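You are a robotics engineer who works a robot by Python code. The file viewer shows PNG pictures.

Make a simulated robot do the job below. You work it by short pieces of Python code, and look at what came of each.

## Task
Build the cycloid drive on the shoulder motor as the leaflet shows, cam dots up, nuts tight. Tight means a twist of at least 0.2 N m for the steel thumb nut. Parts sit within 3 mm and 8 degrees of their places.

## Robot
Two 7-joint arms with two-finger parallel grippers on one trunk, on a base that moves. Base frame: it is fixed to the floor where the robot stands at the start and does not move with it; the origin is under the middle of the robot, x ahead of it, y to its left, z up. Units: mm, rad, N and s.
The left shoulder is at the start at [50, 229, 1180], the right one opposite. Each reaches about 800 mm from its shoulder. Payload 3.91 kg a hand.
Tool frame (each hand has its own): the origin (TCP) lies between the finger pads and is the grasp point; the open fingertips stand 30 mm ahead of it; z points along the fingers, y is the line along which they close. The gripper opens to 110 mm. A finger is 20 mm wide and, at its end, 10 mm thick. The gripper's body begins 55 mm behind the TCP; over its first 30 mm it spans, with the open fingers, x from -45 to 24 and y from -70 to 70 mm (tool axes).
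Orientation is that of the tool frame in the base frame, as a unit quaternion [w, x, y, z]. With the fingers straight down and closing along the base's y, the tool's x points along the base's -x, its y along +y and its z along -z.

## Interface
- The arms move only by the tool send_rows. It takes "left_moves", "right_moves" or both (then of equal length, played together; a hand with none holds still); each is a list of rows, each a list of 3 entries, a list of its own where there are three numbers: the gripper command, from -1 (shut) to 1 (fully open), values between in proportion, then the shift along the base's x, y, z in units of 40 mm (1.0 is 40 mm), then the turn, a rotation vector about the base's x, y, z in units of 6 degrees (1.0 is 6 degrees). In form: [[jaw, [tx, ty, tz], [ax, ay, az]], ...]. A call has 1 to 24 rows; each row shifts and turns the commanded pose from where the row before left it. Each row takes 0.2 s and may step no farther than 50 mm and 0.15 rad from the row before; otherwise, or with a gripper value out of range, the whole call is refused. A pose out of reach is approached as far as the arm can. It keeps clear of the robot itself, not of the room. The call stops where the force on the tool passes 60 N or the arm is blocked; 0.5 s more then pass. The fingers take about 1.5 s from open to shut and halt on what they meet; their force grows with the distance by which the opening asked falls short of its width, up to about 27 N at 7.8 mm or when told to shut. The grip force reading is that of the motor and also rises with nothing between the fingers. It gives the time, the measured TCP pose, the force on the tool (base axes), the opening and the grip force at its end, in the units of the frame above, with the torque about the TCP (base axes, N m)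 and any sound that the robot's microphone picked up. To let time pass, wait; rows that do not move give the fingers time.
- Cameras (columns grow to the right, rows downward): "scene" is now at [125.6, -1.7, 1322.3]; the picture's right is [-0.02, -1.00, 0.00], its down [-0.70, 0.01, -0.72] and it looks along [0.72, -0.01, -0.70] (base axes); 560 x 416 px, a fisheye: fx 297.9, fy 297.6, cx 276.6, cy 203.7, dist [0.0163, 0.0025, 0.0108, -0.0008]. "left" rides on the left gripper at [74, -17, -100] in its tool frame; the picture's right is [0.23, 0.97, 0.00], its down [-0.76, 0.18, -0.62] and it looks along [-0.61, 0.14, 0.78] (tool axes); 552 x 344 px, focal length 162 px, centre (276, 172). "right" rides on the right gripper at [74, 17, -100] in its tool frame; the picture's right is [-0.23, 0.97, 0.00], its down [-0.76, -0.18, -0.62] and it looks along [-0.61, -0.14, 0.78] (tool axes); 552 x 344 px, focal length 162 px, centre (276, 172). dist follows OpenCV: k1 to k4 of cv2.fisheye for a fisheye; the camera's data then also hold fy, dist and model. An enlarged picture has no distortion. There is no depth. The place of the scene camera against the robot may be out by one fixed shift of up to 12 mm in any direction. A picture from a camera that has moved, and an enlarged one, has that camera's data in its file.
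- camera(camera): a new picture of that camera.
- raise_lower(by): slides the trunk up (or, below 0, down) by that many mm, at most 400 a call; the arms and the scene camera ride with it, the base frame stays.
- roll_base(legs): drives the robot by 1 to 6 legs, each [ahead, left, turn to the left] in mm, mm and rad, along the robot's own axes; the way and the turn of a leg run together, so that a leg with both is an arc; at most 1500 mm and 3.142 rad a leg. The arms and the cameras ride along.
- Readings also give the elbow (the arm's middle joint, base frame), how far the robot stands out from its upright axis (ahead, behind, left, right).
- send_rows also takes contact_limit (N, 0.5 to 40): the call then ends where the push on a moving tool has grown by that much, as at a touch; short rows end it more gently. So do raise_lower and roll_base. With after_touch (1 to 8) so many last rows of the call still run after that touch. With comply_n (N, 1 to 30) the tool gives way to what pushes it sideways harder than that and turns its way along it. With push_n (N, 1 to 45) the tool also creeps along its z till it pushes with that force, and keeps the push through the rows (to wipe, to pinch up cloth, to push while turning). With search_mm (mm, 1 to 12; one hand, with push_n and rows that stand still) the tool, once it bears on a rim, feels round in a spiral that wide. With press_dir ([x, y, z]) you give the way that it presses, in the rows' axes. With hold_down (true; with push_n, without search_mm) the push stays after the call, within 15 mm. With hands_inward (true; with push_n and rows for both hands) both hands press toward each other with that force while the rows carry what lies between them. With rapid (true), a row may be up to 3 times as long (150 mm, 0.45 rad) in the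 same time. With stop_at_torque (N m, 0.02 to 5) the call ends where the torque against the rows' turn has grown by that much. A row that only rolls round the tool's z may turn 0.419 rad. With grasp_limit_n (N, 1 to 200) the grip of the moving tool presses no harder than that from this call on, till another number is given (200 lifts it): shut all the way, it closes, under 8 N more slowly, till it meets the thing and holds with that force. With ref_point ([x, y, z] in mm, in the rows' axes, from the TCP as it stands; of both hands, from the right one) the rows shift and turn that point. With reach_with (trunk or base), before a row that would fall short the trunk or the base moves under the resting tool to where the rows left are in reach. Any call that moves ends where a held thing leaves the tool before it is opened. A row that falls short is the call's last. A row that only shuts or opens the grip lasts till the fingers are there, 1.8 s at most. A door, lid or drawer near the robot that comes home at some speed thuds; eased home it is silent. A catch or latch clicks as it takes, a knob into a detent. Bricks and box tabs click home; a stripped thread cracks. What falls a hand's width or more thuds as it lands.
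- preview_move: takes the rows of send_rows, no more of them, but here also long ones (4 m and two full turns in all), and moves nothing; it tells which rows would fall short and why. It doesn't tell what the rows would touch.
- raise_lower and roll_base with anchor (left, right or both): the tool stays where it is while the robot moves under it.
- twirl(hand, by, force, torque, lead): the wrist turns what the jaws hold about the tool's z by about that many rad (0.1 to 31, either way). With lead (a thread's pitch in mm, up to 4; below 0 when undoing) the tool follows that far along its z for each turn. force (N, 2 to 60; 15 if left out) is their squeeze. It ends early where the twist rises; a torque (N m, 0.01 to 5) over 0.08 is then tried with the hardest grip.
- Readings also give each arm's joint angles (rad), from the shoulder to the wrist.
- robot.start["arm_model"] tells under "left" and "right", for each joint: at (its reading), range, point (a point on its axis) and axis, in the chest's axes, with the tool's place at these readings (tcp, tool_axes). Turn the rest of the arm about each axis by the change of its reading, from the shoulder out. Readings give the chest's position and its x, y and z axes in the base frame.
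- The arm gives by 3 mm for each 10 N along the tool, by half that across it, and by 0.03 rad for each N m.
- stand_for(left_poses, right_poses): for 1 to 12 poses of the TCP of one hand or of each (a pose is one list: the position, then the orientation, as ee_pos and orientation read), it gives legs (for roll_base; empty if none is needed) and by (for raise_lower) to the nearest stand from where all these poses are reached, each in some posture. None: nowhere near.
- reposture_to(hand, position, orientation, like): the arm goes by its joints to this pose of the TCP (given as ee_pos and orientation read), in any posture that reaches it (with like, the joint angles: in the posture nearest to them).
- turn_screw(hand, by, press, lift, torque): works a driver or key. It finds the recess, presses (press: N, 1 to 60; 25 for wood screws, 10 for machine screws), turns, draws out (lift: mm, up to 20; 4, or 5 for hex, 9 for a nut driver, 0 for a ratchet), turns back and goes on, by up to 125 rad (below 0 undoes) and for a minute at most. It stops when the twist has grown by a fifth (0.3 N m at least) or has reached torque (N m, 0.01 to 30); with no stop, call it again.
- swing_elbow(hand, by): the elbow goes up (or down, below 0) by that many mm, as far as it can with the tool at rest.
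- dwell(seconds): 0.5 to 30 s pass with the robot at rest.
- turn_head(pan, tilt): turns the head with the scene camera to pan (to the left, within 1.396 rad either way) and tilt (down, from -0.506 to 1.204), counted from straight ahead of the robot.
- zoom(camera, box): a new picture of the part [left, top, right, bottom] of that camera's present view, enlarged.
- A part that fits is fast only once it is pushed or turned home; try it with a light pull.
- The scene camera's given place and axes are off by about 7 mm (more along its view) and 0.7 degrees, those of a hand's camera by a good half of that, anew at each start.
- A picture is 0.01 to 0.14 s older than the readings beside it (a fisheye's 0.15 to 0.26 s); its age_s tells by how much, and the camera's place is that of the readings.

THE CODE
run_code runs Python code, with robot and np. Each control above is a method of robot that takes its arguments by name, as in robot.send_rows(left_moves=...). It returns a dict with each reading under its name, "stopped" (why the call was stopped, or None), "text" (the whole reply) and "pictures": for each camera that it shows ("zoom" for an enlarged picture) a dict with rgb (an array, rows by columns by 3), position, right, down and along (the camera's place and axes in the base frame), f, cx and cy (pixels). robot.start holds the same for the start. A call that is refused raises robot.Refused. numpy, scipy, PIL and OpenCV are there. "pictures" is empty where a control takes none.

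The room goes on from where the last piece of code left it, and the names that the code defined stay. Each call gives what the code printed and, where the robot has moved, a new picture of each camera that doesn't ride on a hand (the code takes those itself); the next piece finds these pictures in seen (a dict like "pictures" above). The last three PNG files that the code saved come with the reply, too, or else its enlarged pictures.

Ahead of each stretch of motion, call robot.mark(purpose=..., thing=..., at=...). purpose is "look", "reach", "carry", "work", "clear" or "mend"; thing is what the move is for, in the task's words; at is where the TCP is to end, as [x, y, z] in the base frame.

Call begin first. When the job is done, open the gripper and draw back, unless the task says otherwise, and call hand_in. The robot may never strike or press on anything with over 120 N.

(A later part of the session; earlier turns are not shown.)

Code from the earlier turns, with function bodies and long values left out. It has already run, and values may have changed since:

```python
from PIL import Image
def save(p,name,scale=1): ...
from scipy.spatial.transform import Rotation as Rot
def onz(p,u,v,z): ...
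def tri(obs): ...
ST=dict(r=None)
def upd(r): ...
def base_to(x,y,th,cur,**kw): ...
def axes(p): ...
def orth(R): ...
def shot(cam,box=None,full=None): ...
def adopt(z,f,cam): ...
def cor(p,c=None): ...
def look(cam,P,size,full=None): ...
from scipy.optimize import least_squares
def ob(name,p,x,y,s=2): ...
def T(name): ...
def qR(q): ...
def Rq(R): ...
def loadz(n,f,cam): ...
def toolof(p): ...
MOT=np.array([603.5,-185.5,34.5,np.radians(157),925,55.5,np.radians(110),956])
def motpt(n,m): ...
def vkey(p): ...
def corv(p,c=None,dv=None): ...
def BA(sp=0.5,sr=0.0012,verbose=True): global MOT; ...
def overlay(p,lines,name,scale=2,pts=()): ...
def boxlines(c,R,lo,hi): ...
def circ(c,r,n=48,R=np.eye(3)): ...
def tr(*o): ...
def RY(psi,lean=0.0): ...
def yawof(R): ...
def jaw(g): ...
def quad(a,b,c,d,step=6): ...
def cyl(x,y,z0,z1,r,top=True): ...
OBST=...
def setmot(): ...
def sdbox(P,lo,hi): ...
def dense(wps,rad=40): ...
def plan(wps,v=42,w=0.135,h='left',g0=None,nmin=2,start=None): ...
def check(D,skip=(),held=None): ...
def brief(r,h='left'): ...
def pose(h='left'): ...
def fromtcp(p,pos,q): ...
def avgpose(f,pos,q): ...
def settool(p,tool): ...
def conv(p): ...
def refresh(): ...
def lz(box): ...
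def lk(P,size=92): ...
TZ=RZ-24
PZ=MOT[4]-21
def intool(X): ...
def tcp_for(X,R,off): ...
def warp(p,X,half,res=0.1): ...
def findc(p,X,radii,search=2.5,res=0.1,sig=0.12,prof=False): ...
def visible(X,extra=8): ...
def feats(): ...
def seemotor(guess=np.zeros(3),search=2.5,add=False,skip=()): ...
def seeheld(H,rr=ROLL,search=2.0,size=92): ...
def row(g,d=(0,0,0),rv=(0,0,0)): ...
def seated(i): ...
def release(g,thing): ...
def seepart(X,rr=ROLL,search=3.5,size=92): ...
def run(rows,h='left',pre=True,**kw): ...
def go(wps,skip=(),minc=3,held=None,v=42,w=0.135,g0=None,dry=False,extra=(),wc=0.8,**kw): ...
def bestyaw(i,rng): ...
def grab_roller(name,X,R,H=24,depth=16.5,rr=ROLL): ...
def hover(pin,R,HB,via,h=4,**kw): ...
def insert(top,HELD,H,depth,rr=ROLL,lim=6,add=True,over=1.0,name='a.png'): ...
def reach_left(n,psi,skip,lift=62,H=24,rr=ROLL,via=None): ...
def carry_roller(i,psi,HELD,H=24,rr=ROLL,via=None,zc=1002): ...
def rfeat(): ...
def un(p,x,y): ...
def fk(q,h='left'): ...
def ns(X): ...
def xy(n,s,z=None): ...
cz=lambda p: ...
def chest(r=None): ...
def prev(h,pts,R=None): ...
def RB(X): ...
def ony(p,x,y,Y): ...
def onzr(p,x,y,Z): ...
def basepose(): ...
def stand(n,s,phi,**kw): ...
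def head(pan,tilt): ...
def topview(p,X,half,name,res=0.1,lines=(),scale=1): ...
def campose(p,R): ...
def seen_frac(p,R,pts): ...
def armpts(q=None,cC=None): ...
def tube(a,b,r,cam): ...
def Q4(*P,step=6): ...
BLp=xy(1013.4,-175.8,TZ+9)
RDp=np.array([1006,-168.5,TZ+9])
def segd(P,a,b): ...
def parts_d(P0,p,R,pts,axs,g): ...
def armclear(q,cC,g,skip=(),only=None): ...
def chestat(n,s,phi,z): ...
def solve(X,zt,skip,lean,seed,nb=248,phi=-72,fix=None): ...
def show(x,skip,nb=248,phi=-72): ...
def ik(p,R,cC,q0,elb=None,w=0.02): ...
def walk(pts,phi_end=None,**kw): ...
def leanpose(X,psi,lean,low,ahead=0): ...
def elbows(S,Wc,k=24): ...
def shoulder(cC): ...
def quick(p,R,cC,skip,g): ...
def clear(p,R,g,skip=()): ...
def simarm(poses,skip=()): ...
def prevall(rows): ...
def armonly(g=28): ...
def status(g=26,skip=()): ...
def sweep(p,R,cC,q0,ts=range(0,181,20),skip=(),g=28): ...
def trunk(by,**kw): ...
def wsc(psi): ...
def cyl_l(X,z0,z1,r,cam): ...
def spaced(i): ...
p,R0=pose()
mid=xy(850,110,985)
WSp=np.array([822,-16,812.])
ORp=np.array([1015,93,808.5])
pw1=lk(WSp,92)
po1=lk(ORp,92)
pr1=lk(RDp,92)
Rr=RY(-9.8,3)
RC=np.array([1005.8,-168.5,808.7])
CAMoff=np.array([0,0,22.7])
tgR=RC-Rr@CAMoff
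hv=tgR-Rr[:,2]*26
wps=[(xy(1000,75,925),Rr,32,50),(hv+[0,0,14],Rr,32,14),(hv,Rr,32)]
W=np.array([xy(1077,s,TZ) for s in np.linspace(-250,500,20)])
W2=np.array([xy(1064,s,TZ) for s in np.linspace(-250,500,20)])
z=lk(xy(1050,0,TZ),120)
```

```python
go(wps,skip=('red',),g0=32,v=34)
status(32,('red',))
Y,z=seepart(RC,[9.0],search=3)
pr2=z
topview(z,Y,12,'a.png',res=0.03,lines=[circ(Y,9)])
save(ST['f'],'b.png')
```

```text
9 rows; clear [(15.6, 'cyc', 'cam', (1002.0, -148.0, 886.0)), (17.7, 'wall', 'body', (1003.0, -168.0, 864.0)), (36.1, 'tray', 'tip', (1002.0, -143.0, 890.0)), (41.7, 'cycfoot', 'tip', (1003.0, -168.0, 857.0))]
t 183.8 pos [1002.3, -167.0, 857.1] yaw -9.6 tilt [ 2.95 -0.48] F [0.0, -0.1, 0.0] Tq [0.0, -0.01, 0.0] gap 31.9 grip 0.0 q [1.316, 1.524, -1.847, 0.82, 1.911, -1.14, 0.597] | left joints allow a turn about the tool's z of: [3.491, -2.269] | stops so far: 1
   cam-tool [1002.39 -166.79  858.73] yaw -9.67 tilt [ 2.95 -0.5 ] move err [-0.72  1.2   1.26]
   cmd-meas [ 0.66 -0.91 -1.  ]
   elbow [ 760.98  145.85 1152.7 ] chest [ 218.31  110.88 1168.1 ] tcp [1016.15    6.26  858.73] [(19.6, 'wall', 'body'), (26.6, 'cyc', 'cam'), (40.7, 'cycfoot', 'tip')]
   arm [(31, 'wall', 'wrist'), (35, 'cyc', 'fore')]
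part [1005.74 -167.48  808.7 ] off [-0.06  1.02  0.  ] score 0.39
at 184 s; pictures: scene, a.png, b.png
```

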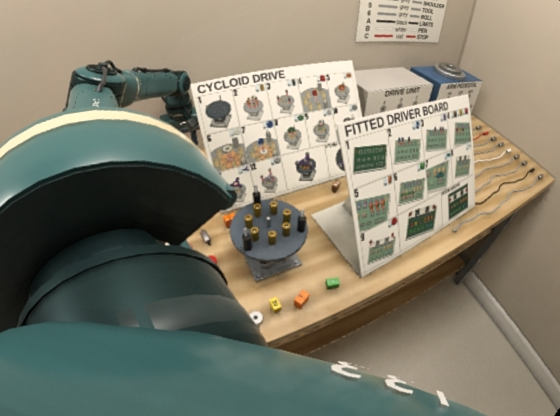

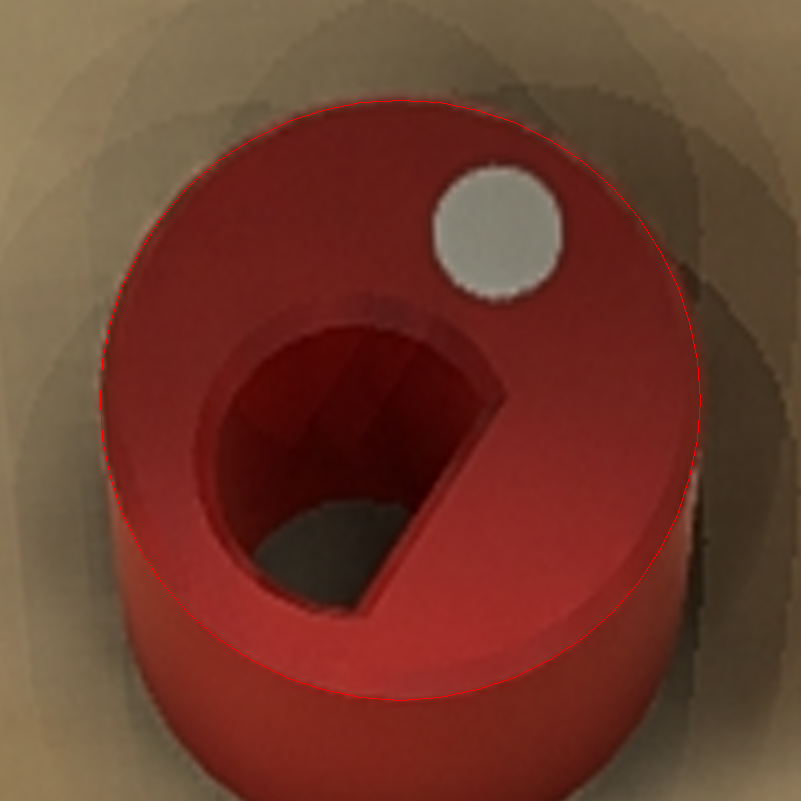

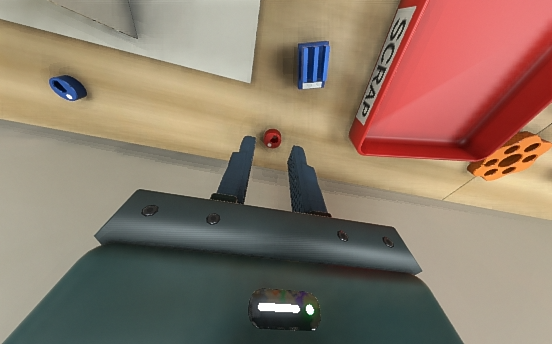

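```python
pb2=lk(BLp,92);topview(pb2,BLp,16,'b.png',res=0.04,lines=[circ(BLp,9)])
def camfit(z,X,name=None,half=12,res=0.03):
    "X: guess of the cam's top centre. returns outer centre, hole centre, dot centre, dot direction"
    c=cor(z);O,s=findc(c,X,[(9.0,-0.7),(8.3,0)],2.5)
    Wm,a=warp(c,O,half,res);G=Wm.astype(float);mn=G.min(-1);I,J=np.meshgrid(a,a,indexing='ij');rr=np.hypot(I,J)
    m=(mn>0.62*np.percentile(mn[rr<8.2],97))&(rr<8.2)&(rr>3.2)
    from scipy.ndimage import label
    L,k=label(m);k=np.argmax(np.bincount(L[m]));ii,jj=np.nonzero(L==k);c0=(len(a)-1)/2
    Dt=O+[-(ii.mean()-c0)*res,-(jj.mean()-c0)*res,0];u=(Dt-O)/np.linalg.norm(Dt-O)
    Hc,s2=findc(c,O-2.5*u,[4.85,(4.2,-0.65)],0.8);ang=np.degrees(np.arctan2(*(Dt-Hc)[1::-1]))
    print('outer',O,'%.2f'%s,'hole',Hc,'%.2f'%s2,'ecc %.2f'%np.linalg.norm(Hc-O),'dot r %.2f area %.1f'%(np.linalg.norm(Dt-O),len(ii)*res*res),'dir %.1f (outer %.1f)'%(ang,np.degrees(np.arctan2(u[1],u[0]))))
    if name:
        t=np.radians(ang);e1=np.array([np.cos(t),np.sin(t),0]);e2=np.array([np.sin(t),-np.cos(t),0])
        topview(z,O,half,name,res=res,lines=[(circ(O,8.3),(0,255,0)),(circ(Hc,4.85),(0,255,0)),(circ(Dt,2),(0,255,0)),(np.array([Hc+e2*2.95-e1*5,Hc+e2*2.95+e1*5]),(0,255,255))])
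    return O,Hc,Dt,ang
O,Hc,Dt,ang=camfit(pr2,Y,'a.png')
```

```text
outer [1006.22 -167.48  808.7 ] 0.26 hole [1004.14 -166.11  808.7 ] 0.28 ecc 2.49 dot r 5.41 area 12.1 dir -32.9 (outer -32.7)
at 184 s; pictures: b.png, a.png
```

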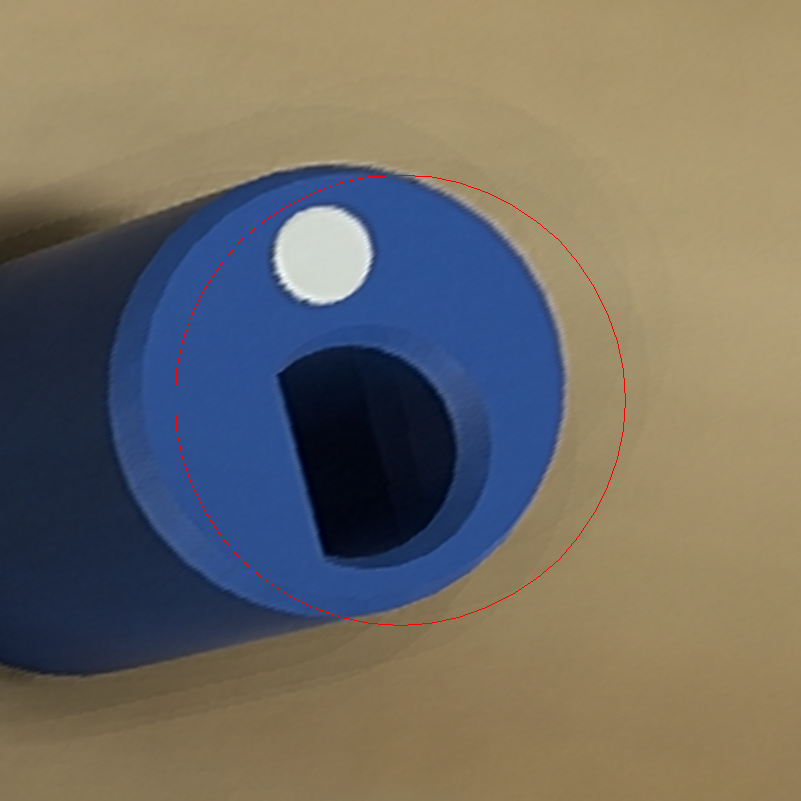

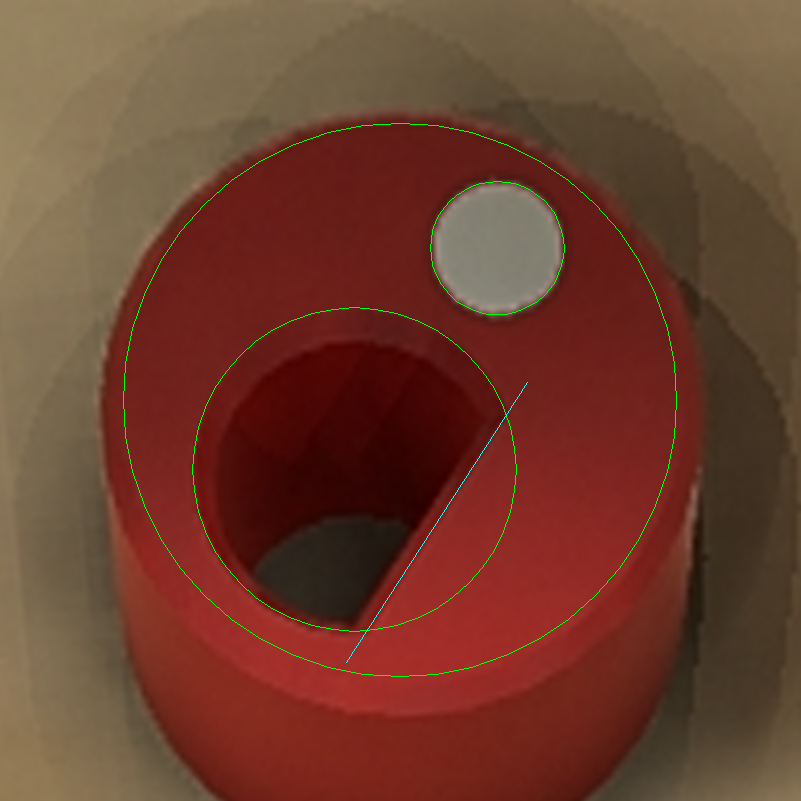

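```python
tgR=O-Rr@np.array([0,0,23.4]);print(tgR)
go([(tgR,Rr,27)],skip=('red',),v=16,extra=[row(-1)],wc=0.5,g0=32)
OBST.pop('red',None);ST['held']=([-10,-10,20],[10,10,34])
z=lk(O,92);O2,Hc2,Dt2,ang2=camfit(z,O,'a.png');p,R=pose()
CH=intool(Hc2);CO=intool(O2);CD=R.T@np.array([np.cos(np.radians(ang2)),np.sin(np.radians(ang2)),0]);CU=R.T@np.array([0,0,1.]);print(CH,CO,CD,CU)
overlay(cor(z),[],'b.png')
```

```text
[1005.01 -167.27  832.07]
4 rows; clear [(16.2, 'wall', 'body', (1005.0, -167.0, 832.0)), (27.3, 'cyc', 'cam', (1003.0, -167.0, 858.0)), (36.4, 'cycfoot', 'tip', (1004.0, -167.0, 839.0)), (41.5, 'tray', 'fing', (1005.0, -167.0, 832.0))]
t 185.4 pos [1005.6, -168.4, 830.7] yaw -9.6 tilt [ 2.95 -0.48] F [0.3, -0.2, 0.1] Tq [0.0, 0.0, 0.01] gap 16.7 grip 26.9 q [1.215, 1.456, -1.878, 0.728, 2.042, -1.073, 0.536] | left joints allow a turn about the tool's z of: [3.491, -2.443] | stops so far: 1
   cam-tool [1005.88 -168.3   831.77] yaw -9.73 tilt [ 2.93 -0.49] move err [ 1.19 -1.49 -0.8 ]
   cmd-meas [-0.37  0.4  -0.14]
outer [1007.22 -168.16  808.7 ] 0.29 hole [1005.21 -166.94  808.7 ] 0.30 ecc 2.35 dot r 5.60 area 12.1 dir -33.1 (outer -33.9)
[ 2.09  1.22 22.99] [-0.1   0.36 23.1 ] [-0.92 -0.4   0.05] [-0.05  0.   -1.  ]
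at 185 s; pictures: scene, a.png, b.png
```

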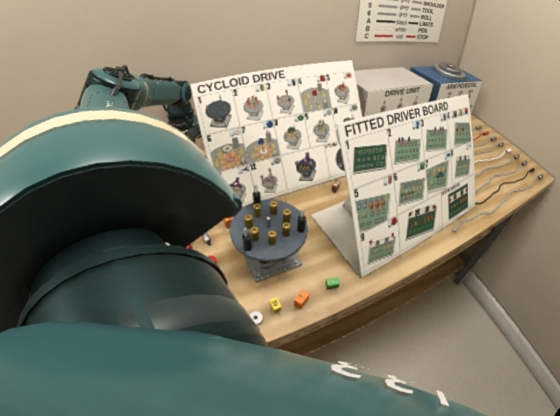

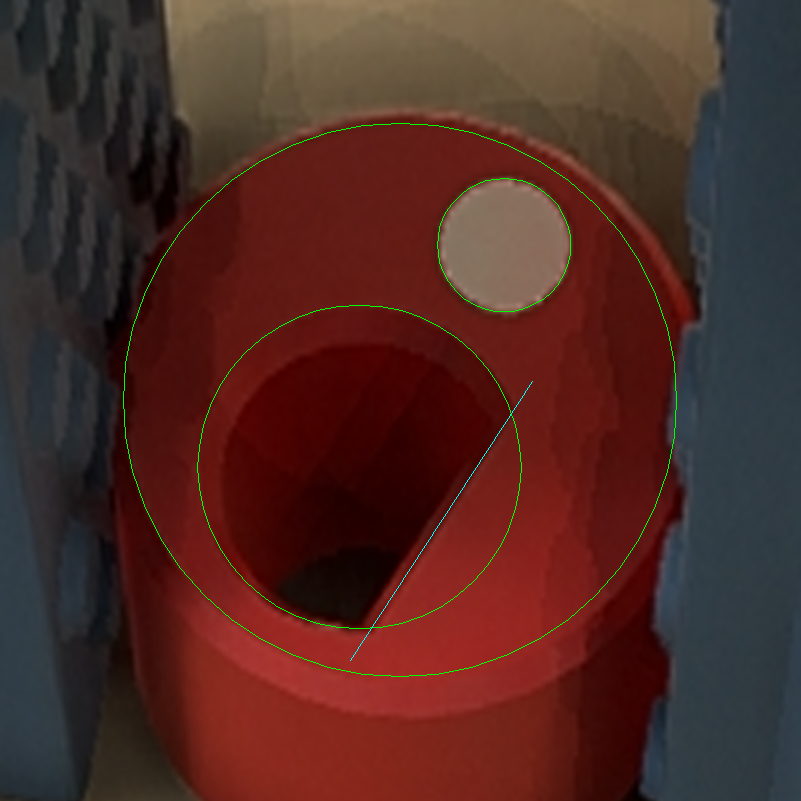

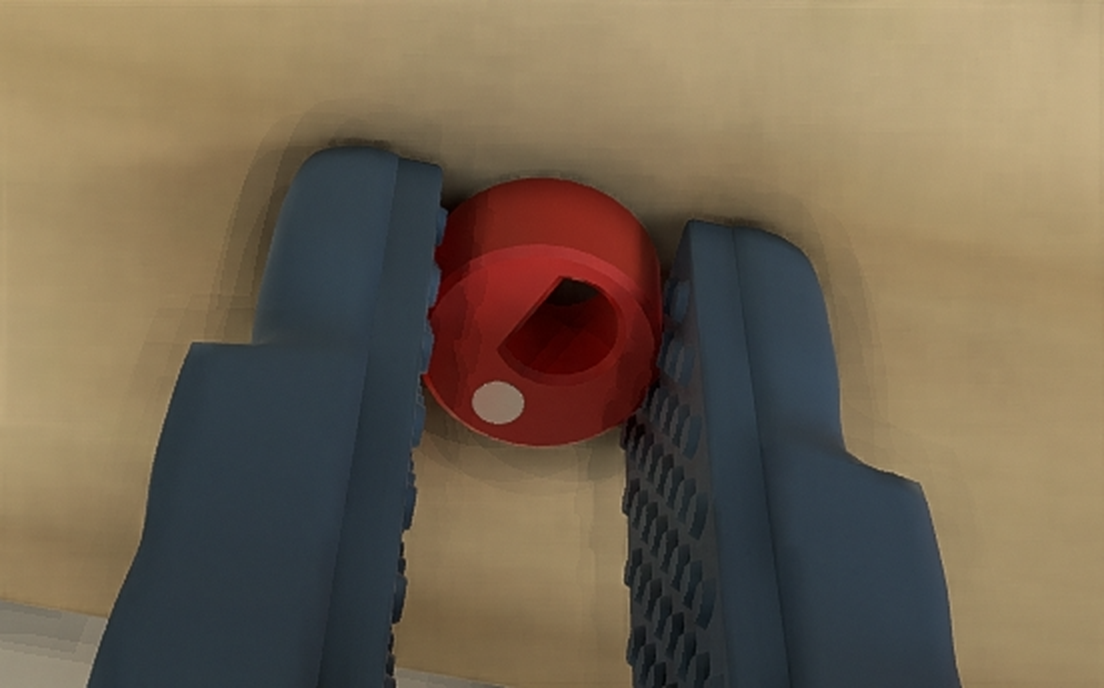

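```python
p,R0=pose();Rz=lambda a:Rot.from_euler('z',a,degrees=True).as_matrix()
FLAT=170.4
Rp=Rz((FLAT+90-360)-ang2)@R0;CB=CH-9*CU
SH=np.array([MOT[0],MOT[1],917.3])
tg=tcp_for(SH+[0,0,5],Rp,CB);print(tg,yawof(Rp))
via=[(p+[-3,0,42],R0,0,25),(xy(995,80,930),R0,0,50),(xy(800,60,1000),Rz(-30)@R0,0,80),(tg+[10,5,45],Rp,0,30)]
wps=via+[(tg+[0,0,14],Rp,0,10),(tg,Rp,0)]
go(wps,held=17,v=38,dry=True)
print(clear(tg-[0,0,29],Rp,22,('shaft',)))
robot.mark(purpose='carry',thing='red cam',at=[float(x) for x in tg-[0,0,29]])
go(wps,held=17,v=38)
d=seemotor();p,R=pose();X=p+R@CH
z=lk(X,92);O3,Hc3,Dt3,ang3=camfit(z,p+R@CO,None)
print('in tool',intool(Hc3),'err',SH+d-(Hc3-[0,0,9]))
overlay(cor(z),[circ(Hc3,4.85),circ(Hc3-[0,0,9],4.2),(circ(SH+d,4),(0,255,0)),(circ(SH+d-[0,0,24.6],4),(0,255,0))],'a.png')
zs=look('scene',SH,70);save(zs,'b.png')
```

```text
[ 608.66 -189.28  954.37] -76.23626435704028
18 rows; clear [(7.5, 'shaft', 'tip', (609.0, -189.0, 954.0)), (11.3, 'roll6', 'tip', (609.0, -189.0, 954.0)), (11.9, 'roll0', 'tip', (609.0, -189.0, 954.0)), (13.6, 'cyc', 'cam', (1001.0, -150.0, 887.0))]
every row is in reach
[(1.1, 'roll6', 'fing'), (1.4, 'plate', 'tip'), (3.6, 'roll3', 'fing')]
18 rows; clear [(7.5, 'shaft', 'tip', (609.0, -189.0, 954.0)), (11.3, 'roll6', 'tip', (609.0, -189.0, 954.0)), (11.9, 'roll0', 'tip', (609.0, -189.0, 954.0)), (13.6, 'cyc', 'cam', (1001.0, -150.0, 887.0))]
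t 189.4 pos [609.1, -188.9, 955.3] yaw -76.5 tilt [ 0.79 -3.25] F [-0.2, 0.3, 1.9] Tq [0.02, 0.01, 0.0] gap 16.7 grip 27.0 q [1.335, 1.723, -1.447, 2.421, 1.466, -1.436, 0.904] | left joints allow a turn about the tool's z of: [3.84, -2.094] | stops so far: 1
   cam-tool [ 609.03 -188.4   956.44] yaw -76.40 tilt [ 0.83 -3.24] move err [0.07 1.2  1.96]
   cmd-meas [-0.31 -0.56 -1.47]
motor offset [-0.51 -0.71  0.63] yaw 0.03 {'R0': 0.26, 'R1': 0.12, 'R2': 0.24, 'R3': 0.25, 'R6': 0.54, 'T0': 0.13, 'T1': 0.2, 'T2': 0.11}
outer [ 609.73 -189.72  933.38] 0.26 hole [ 610.06 -187.29  933.38] 0.22 ecc 2.46 dot r 5.54 area 12.3 dir -99.7 (outer -100.7)
in tool [ 2.19  1.25 22.97] err [-0.93 -1.55 -6.46]
at 189 s; pictures: scene, a.png, b.png
```

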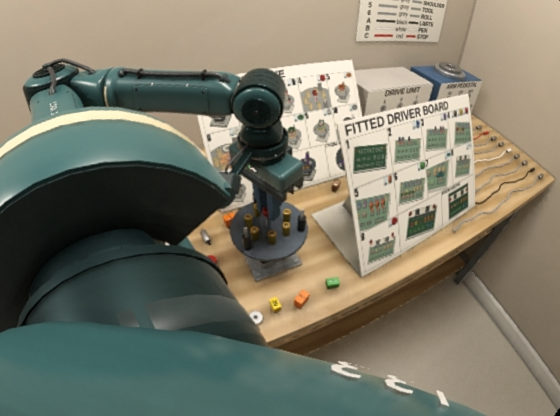

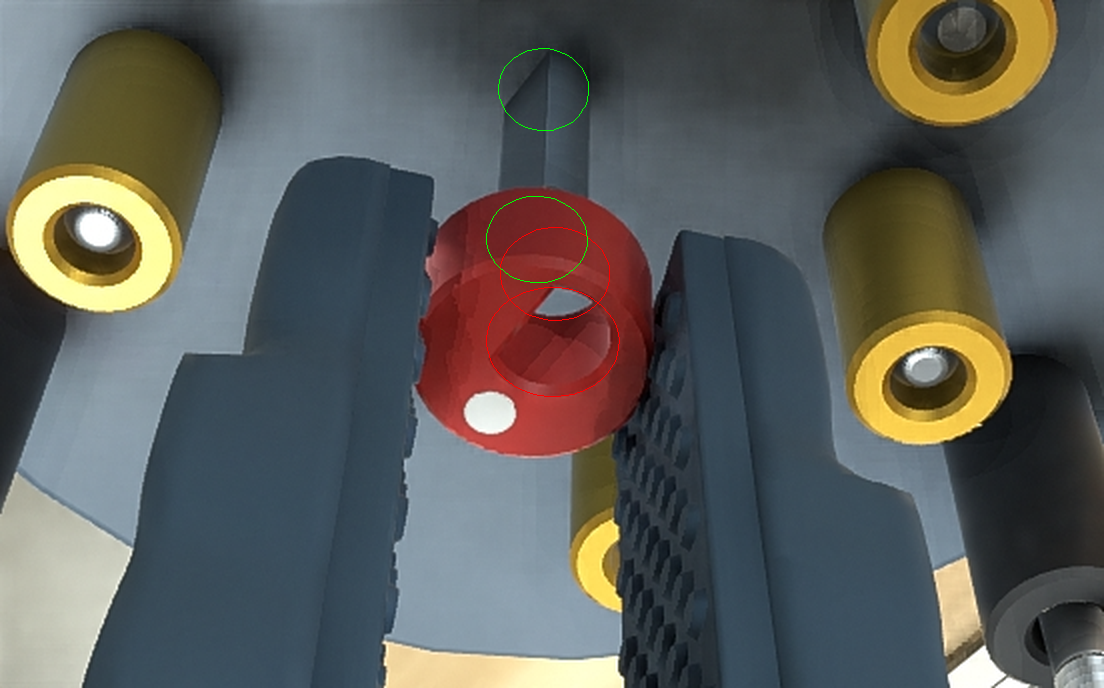

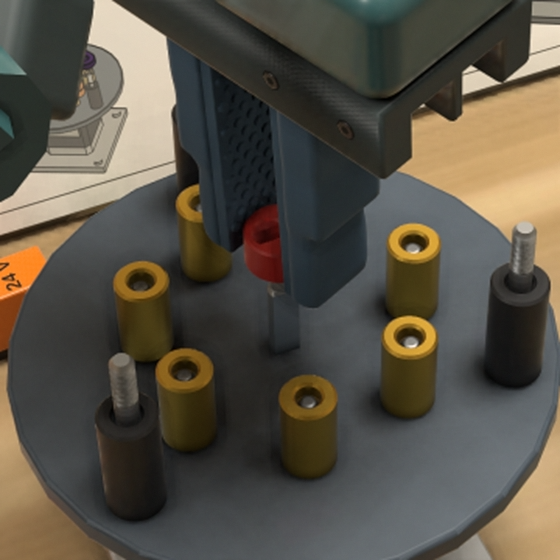

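```python
def slide(err,depth,lim=8,over=1.0,step=4.5,rv=(0,0,0),w=0.5):
    p,R=pose();e=np.array(err)-w*(ST['cmd']-p);dz=e[2]-depth-over;n=int(np.ceil(-dz/step));print('applied',e)
    return run([row(-1,[e[0],e[1],-0.7],rv)]+[row(-1,[0,0,(dz+.7)/n])]*n,contact_limit=lim)
err=SH+d-(Hc3-[0,0,9])
r=slide(err,SH[2]-PZ,lim=8,over=0.8)
p,R=pose();print('bottom above plate',(p+R@CB)[2]-PZ-d[2])
z=lk(p+R@CH,92);overlay(cor(z),[circ(p+R@CH,4.85)],'a.png')
zs=look('scene',SH,70);save(zs,'b.png')
```

```text
applied [-0.77 -1.27 -5.72]
t 191.0 pos [610.3, -190.1, 945.7] yaw -76.2 tilt [ 0.87 -3.16] F [2.1, -2.1, -0.4] Tq [-0.04, -0.08, -0.02] gap 16.7 grip 27.3 q [1.309, 1.709, -1.463, 2.412, 1.433, -1.41, 0.918] STOP stopped in row 5 (left hand): the force on the tool changed by as much as was asked; the commanded pose now lies on the row's line, as far along as the tool got | left joints allow a turn about the tool's z of: [3.84, -2.094] | stops so far: 1 | stopped in row 5 (left hand): the force on the tool changed by as much as was asked; the commanded pose now lies on the row's line, as far along as the tool got
   cam-tool [ 609.87 -189.63  945.78] yaw -76.23 tilt [ 0.94 -3.18] move err [ 1.62  0.05 20.41]
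   cmd-meas [0. 0. 0.]
bottom above plate 20.33935598927874
at 191 s; pictures: scene, a.png, b.png
```

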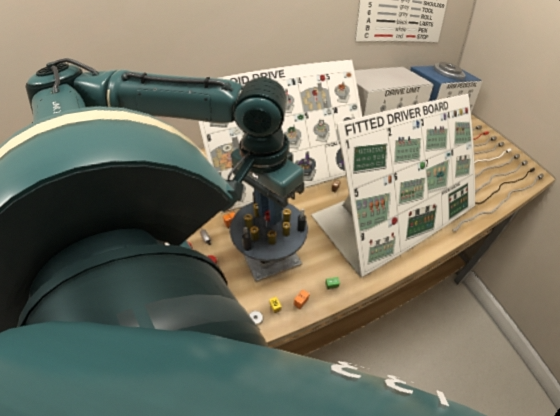

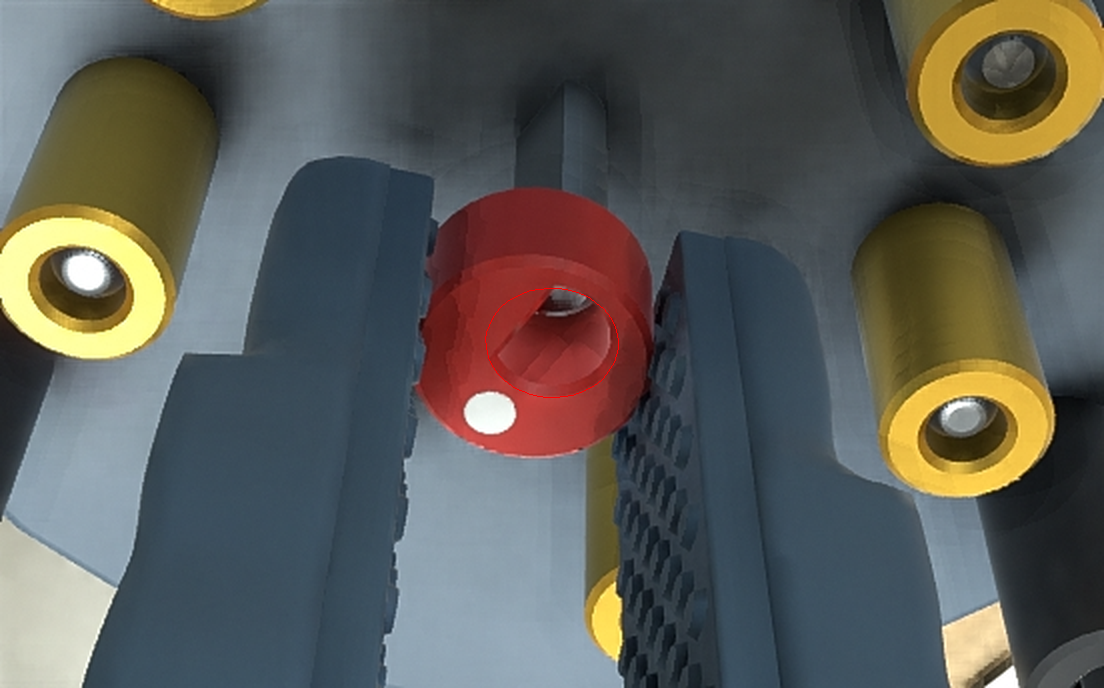

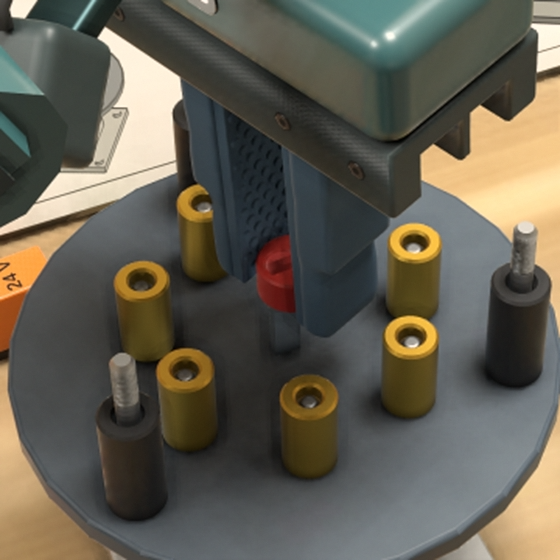

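```python
d=seemotor();p,R=pose();z=lk(p+R@CH,92);O3,Hc3,Dt3,ang3=camfit(z,p+R@CO,None);print(intool(Hc3),'err',SH+d-(Hc3-[0,0,9]))
rem=(p+R@CB)[2]-PZ-d[2];print(rem)
r=run([row(-1,[0.25,-0.25,-3])]+[row(-1,[0,0,-(rem+0.8-3)/4])]*4,contact_limit=10)
p,R=pose();print('bottom above plate',(p+R@CB)[2]-PZ-d[2])
z=lk(p+R@CH,92);overlay(cor(z),[circ(p+R@CH,4.85)],'a.png')
zs=look('scene',SH,70);save(zs,'b.png')
```

```text
motor offset [ 0.64  0.84 -0.03] yaw 0.04 {'R0': 0.29, 'R1': 0.13, 'R2': 0.17, 'R3': 0.29, 'R6': 0.57, 'T0': 0.09, 'T1': 0.3, 'T2': 0.13}
outer [ 610.62 -190.93  922.72] 0.25 hole [ 610.98 -188.53  922.72] 0.19 ecc 2.42 dot r 5.55 area 12.3 dir -99.8 (outer -100.5)
[ 2.14  1.28 22.98] err [-0.7   1.24  3.55]
20.994319189442738
t 192.4 pos [608.2, -191.6, 924.4] yaw -76.2 tilt [ 0.87 -3.16] F [2.4, -1.7, 1.8] Tq [-0.02, -0.04, 0.02] gap 16.7 grip 27.1 q [1.264, 1.695, -1.504, 2.398, 1.37, -1.347, 0.929] | left joints allow a turn about the tool's z of: [3.84, -2.094] | stops so far: 1
   cam-tool [ 608.97 -190.79  924.81] yaw -76.18 tilt [ 0.85 -3.18] move err [-1.15 -0.91  0.83]
   cmd-meas [ 1.15  0.91 -0.83]
bottom above plate 0.02771385878506797
at 192 s; pictures: scene, a.png, b.png
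```

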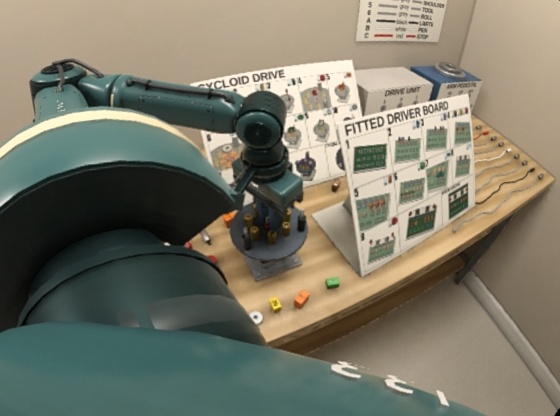

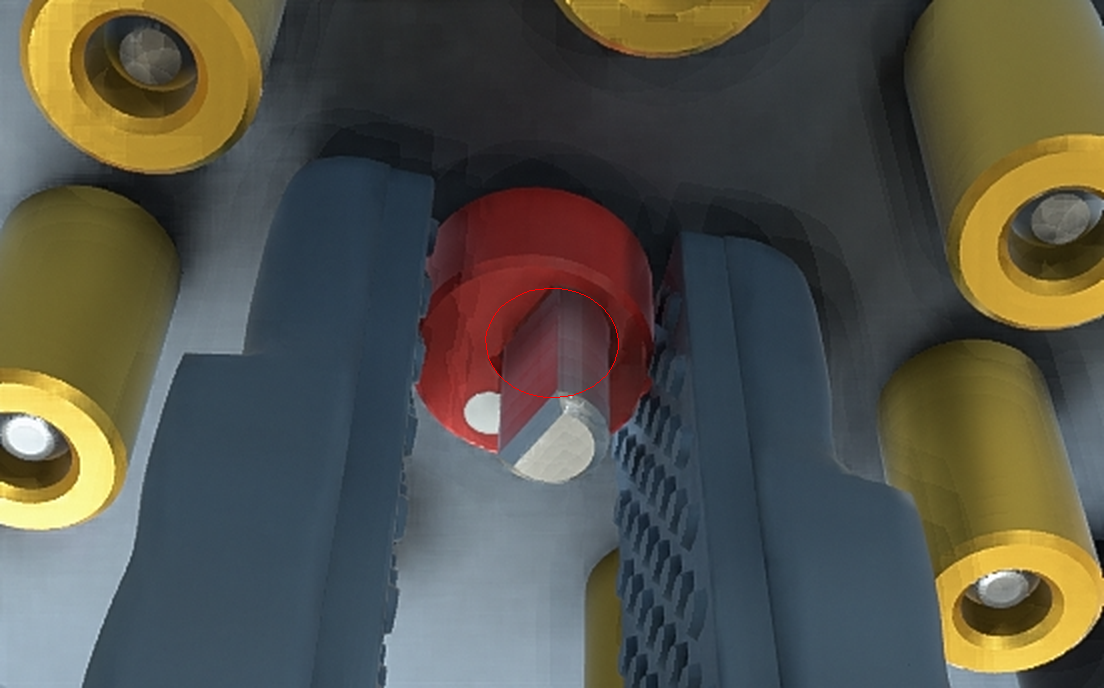

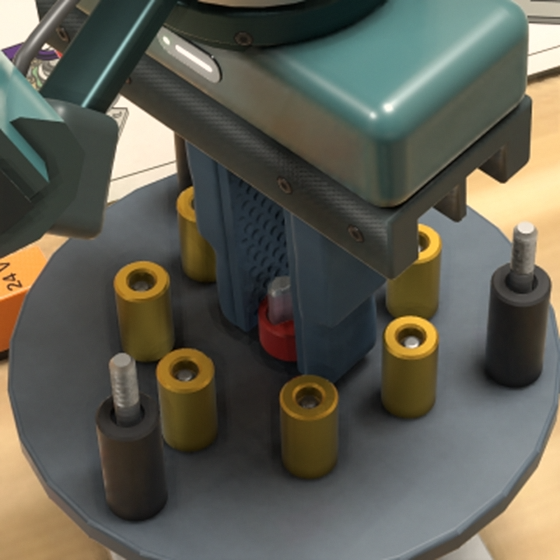

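```python
d=seemotor();p,R=pose();print('hole',p+R@CH,'model',SH+d,'diff',SH+d-(p+R@CH),'in tool',R.T@(SH+d-(p+R@CH)))
z=lk(p+R@CH,92)
Y,s=findc(cor(z),SH+d,[(3.0,0),(4.0,-1.0)],2.0,prof=True);print('shaft top',Y,s)
overlay(cor(z),[circ(SH+d,3.0),circ(SH+d-[0,0,1],4.0),(circ(p+R@CH,4.85),(0,255,0)),(circ(np.r_[(SH+d)[:2],PZ+d[2]+9],4.85),(0,0,255))],'a.png',scale=3)
im=Image.open('a.png');im.crop((600,250,1100,800)).resize((1000,1100)).save('a.png')
```

```text
motor offset [-0.19 -0.43 -1.17] yaw 0.02 {'R0': 0.31, 'R1': 0.18, 'R2': 0.2, 'R3': 0.15, 'R6': 0.14, 'T0': 0.03}
hole [ 610.   -189.76  901.74] model [ 609.44 -188.56  916.13] diff [-0.55  1.2  14.39] in tool [  0.47  -0.24 -14.44]
  peaks [(3.0, 0.27), (3.35, 0.14)]
shaft top [ 609.3  -188.14  916.13] 0.2362013399789292
at 192 s; pictures: a.png
```

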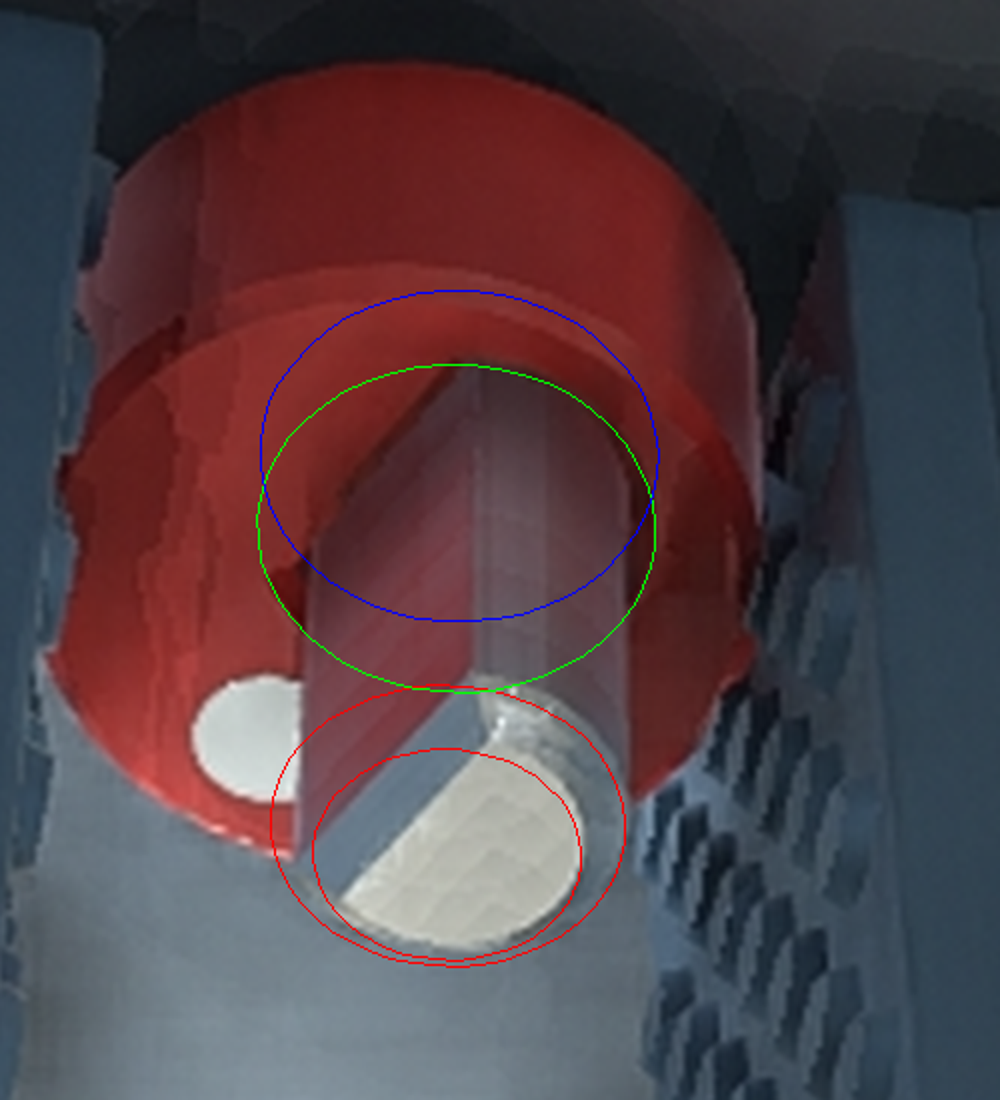

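```python
robot.mark(purpose='work',thing='red cam',at=[float(x) for x in p-[0,0,3]])
r=run([row(-1,[0,0,-2.2])]*2,contact_limit=5)
d=seemotor();p,R=pose();z=lk(p+R@CH,92)
overlay(cor(z),[circ(SH+d,3.0),circ(SH+d-[0,0,1],4.0),(circ(p+R@CH,4.85),(0,255,0)),(circ(np.r_[(SH+d)[:2],PZ+d[2]+9],4.85),(0,0,255))],'a.png',scale=3)
im=Image.open('a.png');im.crop((600,250,1100,800)).resize((1000,1100)).save('a.png')
o=cor(z)['position'];X=p+R@CH;t=((SH+d-o)[:2]@(X-o)[:2])/np.sum((X-o)[:2]**2);Xt=o+t*(X-o);print('cam top above plate',Xt[2]-PZ-d[2],'in tool',intool(Xt))
```

```text
t 193.5 pos [608.3, -191.7, 923.4] yaw -76.2 tilt [ 0.87 -3.16] F [3.0, -1.0, 0.4] Tq [-0.03, -0.05, -0.01] gap 16.7 grip 26.7 q [1.257, 1.693, -1.506, 2.396, 1.365, -1.344, 0.93] STOP stopped in row 2 (left hand): the force on the tool changed by as much as was asked; the commanded pose now lies on the row's line, as far along as the tool got | left joints allow a turn about the tool's z of: [3.84, -2.094] | stops so far: 1 | stopped in row 2 (left hand): the force on the tool changed by as much as was asked; the commanded pose now lies on the row's line, as far along as the tool got
   cam-tool [ 607.94 -190.89  923.85] yaw -76.22 tilt [ 0.86 -3.16] move err [-1.03 -0.09  3.44]
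   cmd-meas [0. 0. 0.]
motor offset [-1.17 -0.46 -0.32] yaw 0.00 {'R0': 0.3, 'R1': 0.2, 'R2': 0.2, 'R3': 0.17, 'R6': 0.14, 'T0': 0.04}
cam top above plate 10.266461438654941 in tool [ 3.3   0.95 21.  ]
at 194 s; pictures: scene, a.png
```

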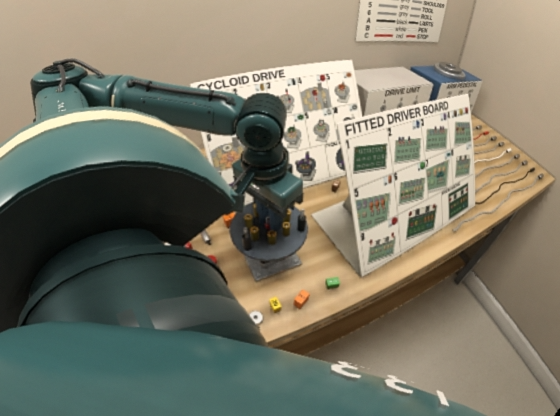

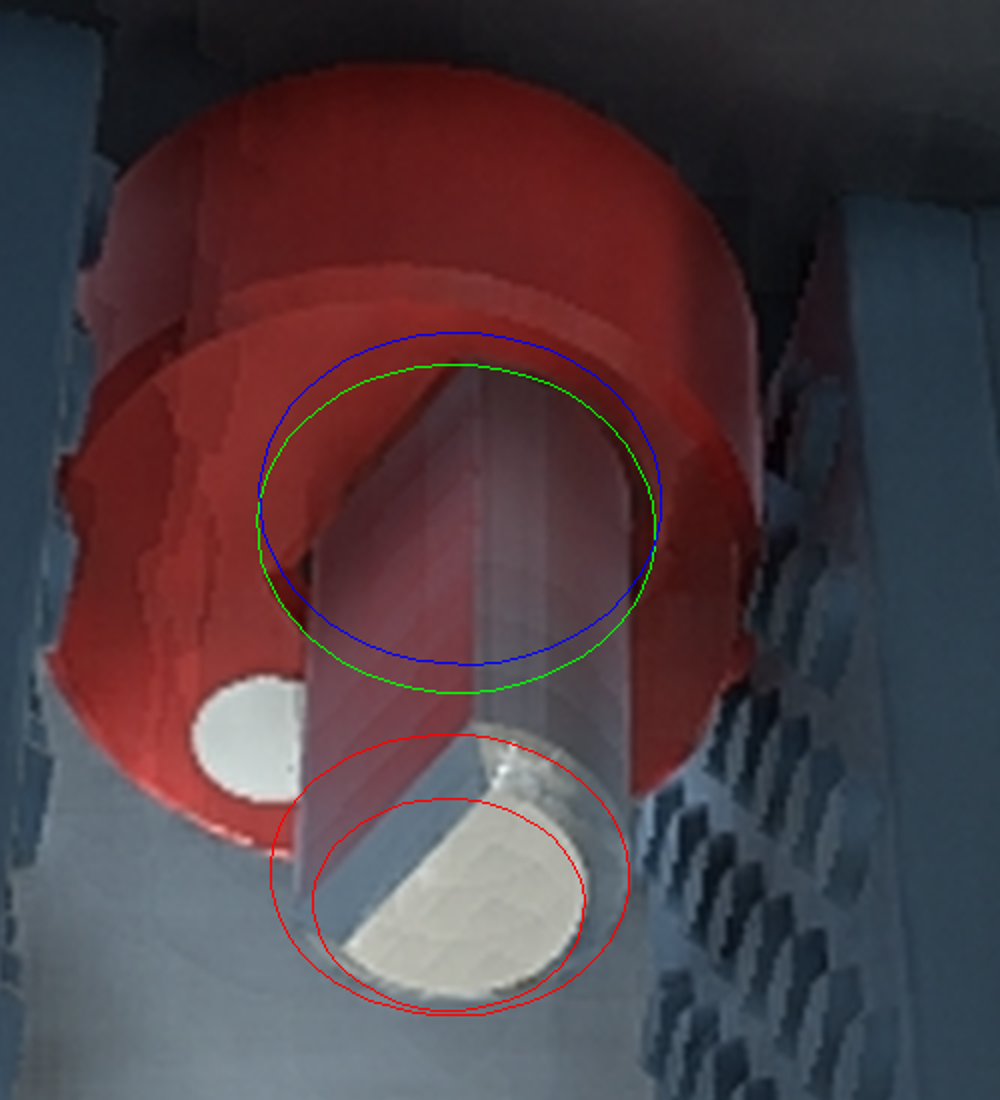

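```python
release(21.5,'red cam')
d=seemotor();p,R=pose();z=lk(p+R@CH,92)
overlay(cor(z),[circ(SH+d,3.0),circ(SH+d-[0,0,1],4.0),(circ(np.r_[(SH+d)[:2],PZ+d[2]+10],4.85),(0,0,255))],'a.png',scale=3)
im=Image.open('a.png');im.crop((600,250,1100,800)).resize((1000,1100)).save('a.png')
T=OBST['tray'];overlay(cor(po1),[],'b.png',pts=T[::3])
```

```text
t 194.3 pos [608.3, -189.8, 923.2] yaw -76.2 tilt [ 0.42 -2.8 ] F [-0.6, -1.2, -0.9] Tq [0.02, 0.01, 0.01] gap 21.7 grip 0.1 q [1.257, 1.693, -1.506, 2.395, 1.375, -1.342, 0.925] | left_mean force: [1.15, -0.91, 0.57] | left joints allow a turn about the tool's z of: [3.84, -2.094] | stops so far: 1
   cam-tool [ 608.23 -190.11  923.23] yaw -76.21 tilt [ 0.47 -2.85] move err [ 0.29  0.78 -0.62]
   cmd-meas [-0.2  -0.54  0.43]
motor offset [-0.   -0.28 -0.79] yaw 0.02 {'R0': 0.35, 'R1': 0.21, 'R2': 0.2, 'R3': 0.17, 'R6': 0.18, 'T0': 0.03}
at 194 s; pictures: scene, a.png, b.png
```

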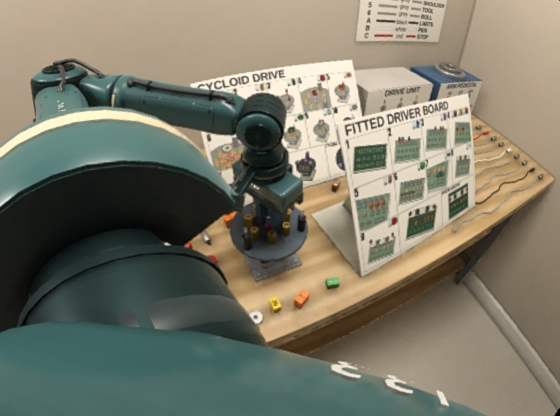

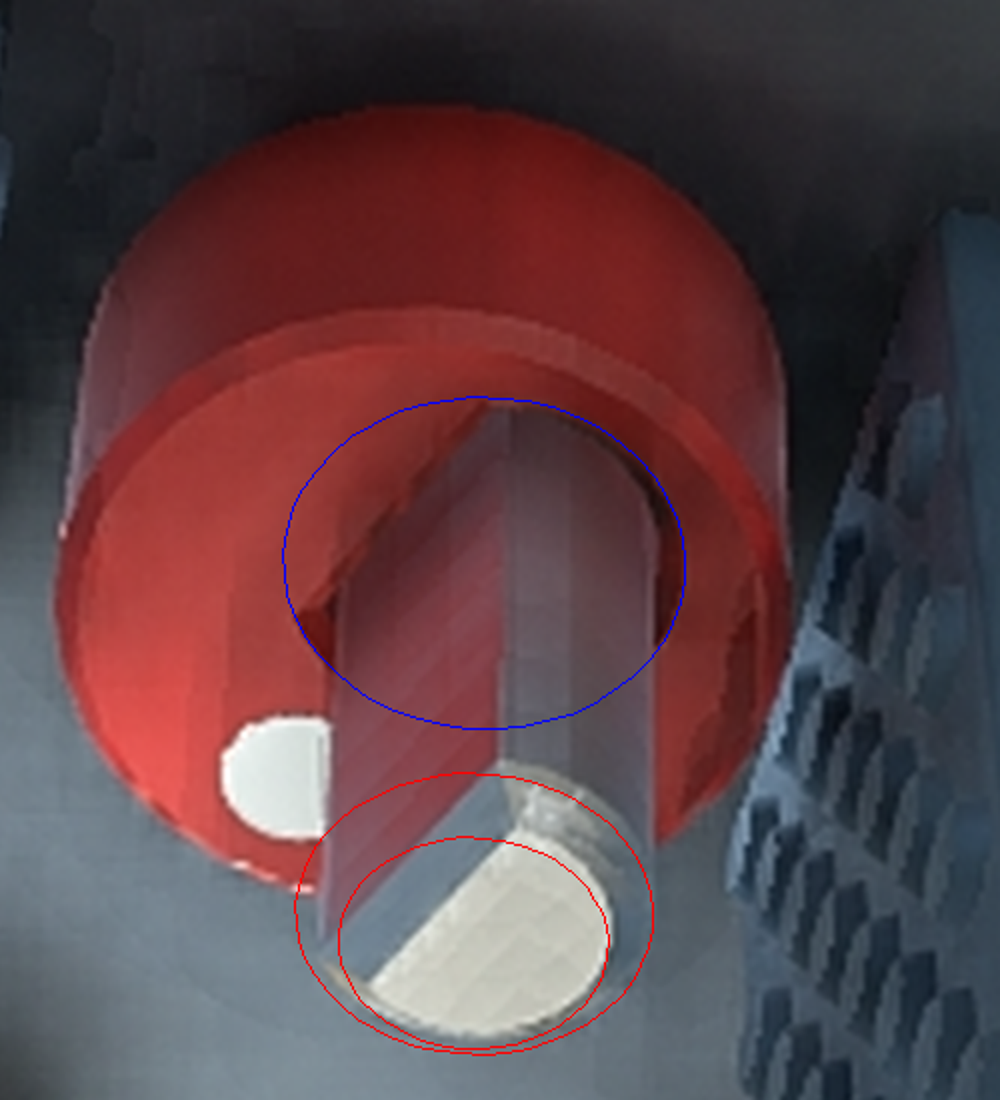

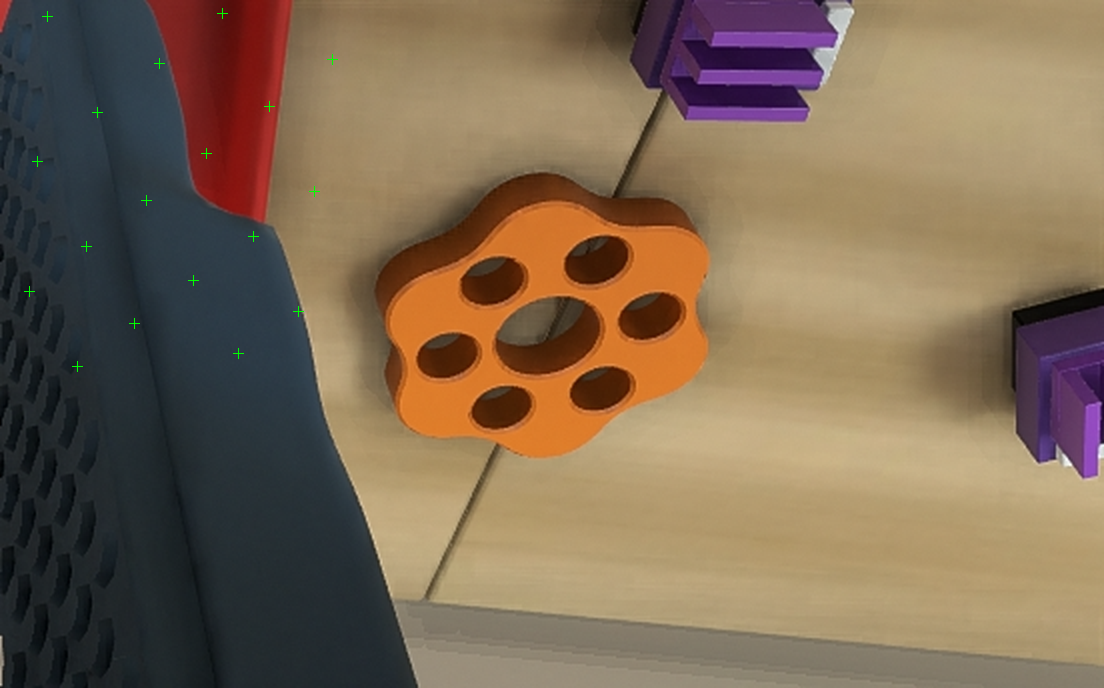

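```python
c=cor(po1)
print('tray',[ns(onz(c,u,v,zz)) for u,v in((290,0),(265,222)) for zz in(822,830)])
print('drv',[ns(onz(c,u,v,zz)) for u,v,zz in((632,55,805),(660,88,812),(690,120,826),(808,120,826),(850,10,826))])
def discfit(z,X,a0,name=None,search=2.5,RH=18.3,skip=()):
    "X: guess of top centre; a0: guess of a hole's angle. returns centre, angle, radius of the hole circle"
    c=cor(z);O,s=findc(c,X,[10.0,(9.3,-0.7)],search);P=[];ks=[]
    for k in range(6):
        if k in skip: continue
        t=np.radians(a0+60*k);Y,s_=findc(c,O+RH*np.array([np.cos(t),np.sin(t),0]),[6.2,(5.6,-0.6)],1.6)
        if s_>0.15: P.append(Y);ks.append(k)
    P=np.array(P);ks=np.array(ks)
    def res(v): t=np.radians(v[2]+60*ks);return np.r_[(P[:,:2]-v[:2]-v[3]*np.c_[np.cos(t),np.sin(t)]).ravel(),O[:2]-v[:2]]
    s=least_squares(res,[O[0],O[1],a0,RH],loss='soft_l1',f_scale=0.1);v=s.x;C=np.array([v[0],v[1],X[2]])
    print('disc',C,'hole angle %.2f'%v[2],'RH %.3f'%v[3],'n',len(ks),'res',np.round(np.abs(res(v)).max(),2))
    if name: topview(z,C,38,name,res=0.08,lines=[(circ(C,10),(0,0,255))]+[(circ(C+v[3]*np.array([np.cos(t),np.sin(t),0]),6.2),(0,0,255)) for t in np.radians(v[2]+60*np.arange(6))])
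    return C,v[2],v[3]
OC,oa,orh=discfit(po1,np.array([1013.3,91.9,808.5]),-17,'a.png')
_=findc(c,OC,[10.0],0.4,prof=True);t=np.radians(oa);_=findc(c,OC+orh*np.array([np.cos(t),np.sin(t),0]),[6.2],0.4,prof=True)
```

```text
tray [array([907.98, 235.83, 822.  ]), array([903.9, 231.7, 830. ]), array([997.37, 260.96, 822.  ]), array([990.53, 256.06, 830.  ])]
drv [array([921.61, 366.98, 805.  ]), array([928.98, 377.4 , 812.  ]), array([931.59, 380.58, 826.  ]), array([926.43, 418.94, 826.  ]), array([886.74, 402.6 , 826.  ])]
disc [1013.78   92.12  808.5 ] hole angle -17.08 RH 18.091 n 6 res 0.03
  peaks [(7.85, 0.11), (8.0, 0.12), (8.75, 0.24), (9.4, 0.25), (10.05, 0.27), (10.6, 0.17)]
  peaks [(3.75, 0.12), (4.7, 0.24), (4.85, 0.24), (4.95, 0.24), (5.25, 0.26), (5.45, 0.26), (5.6, 0.26), (6.15, 0.32), (6.7, 0.15), (6.85, 0.15)]
at 194 s; pictures: a.png
```

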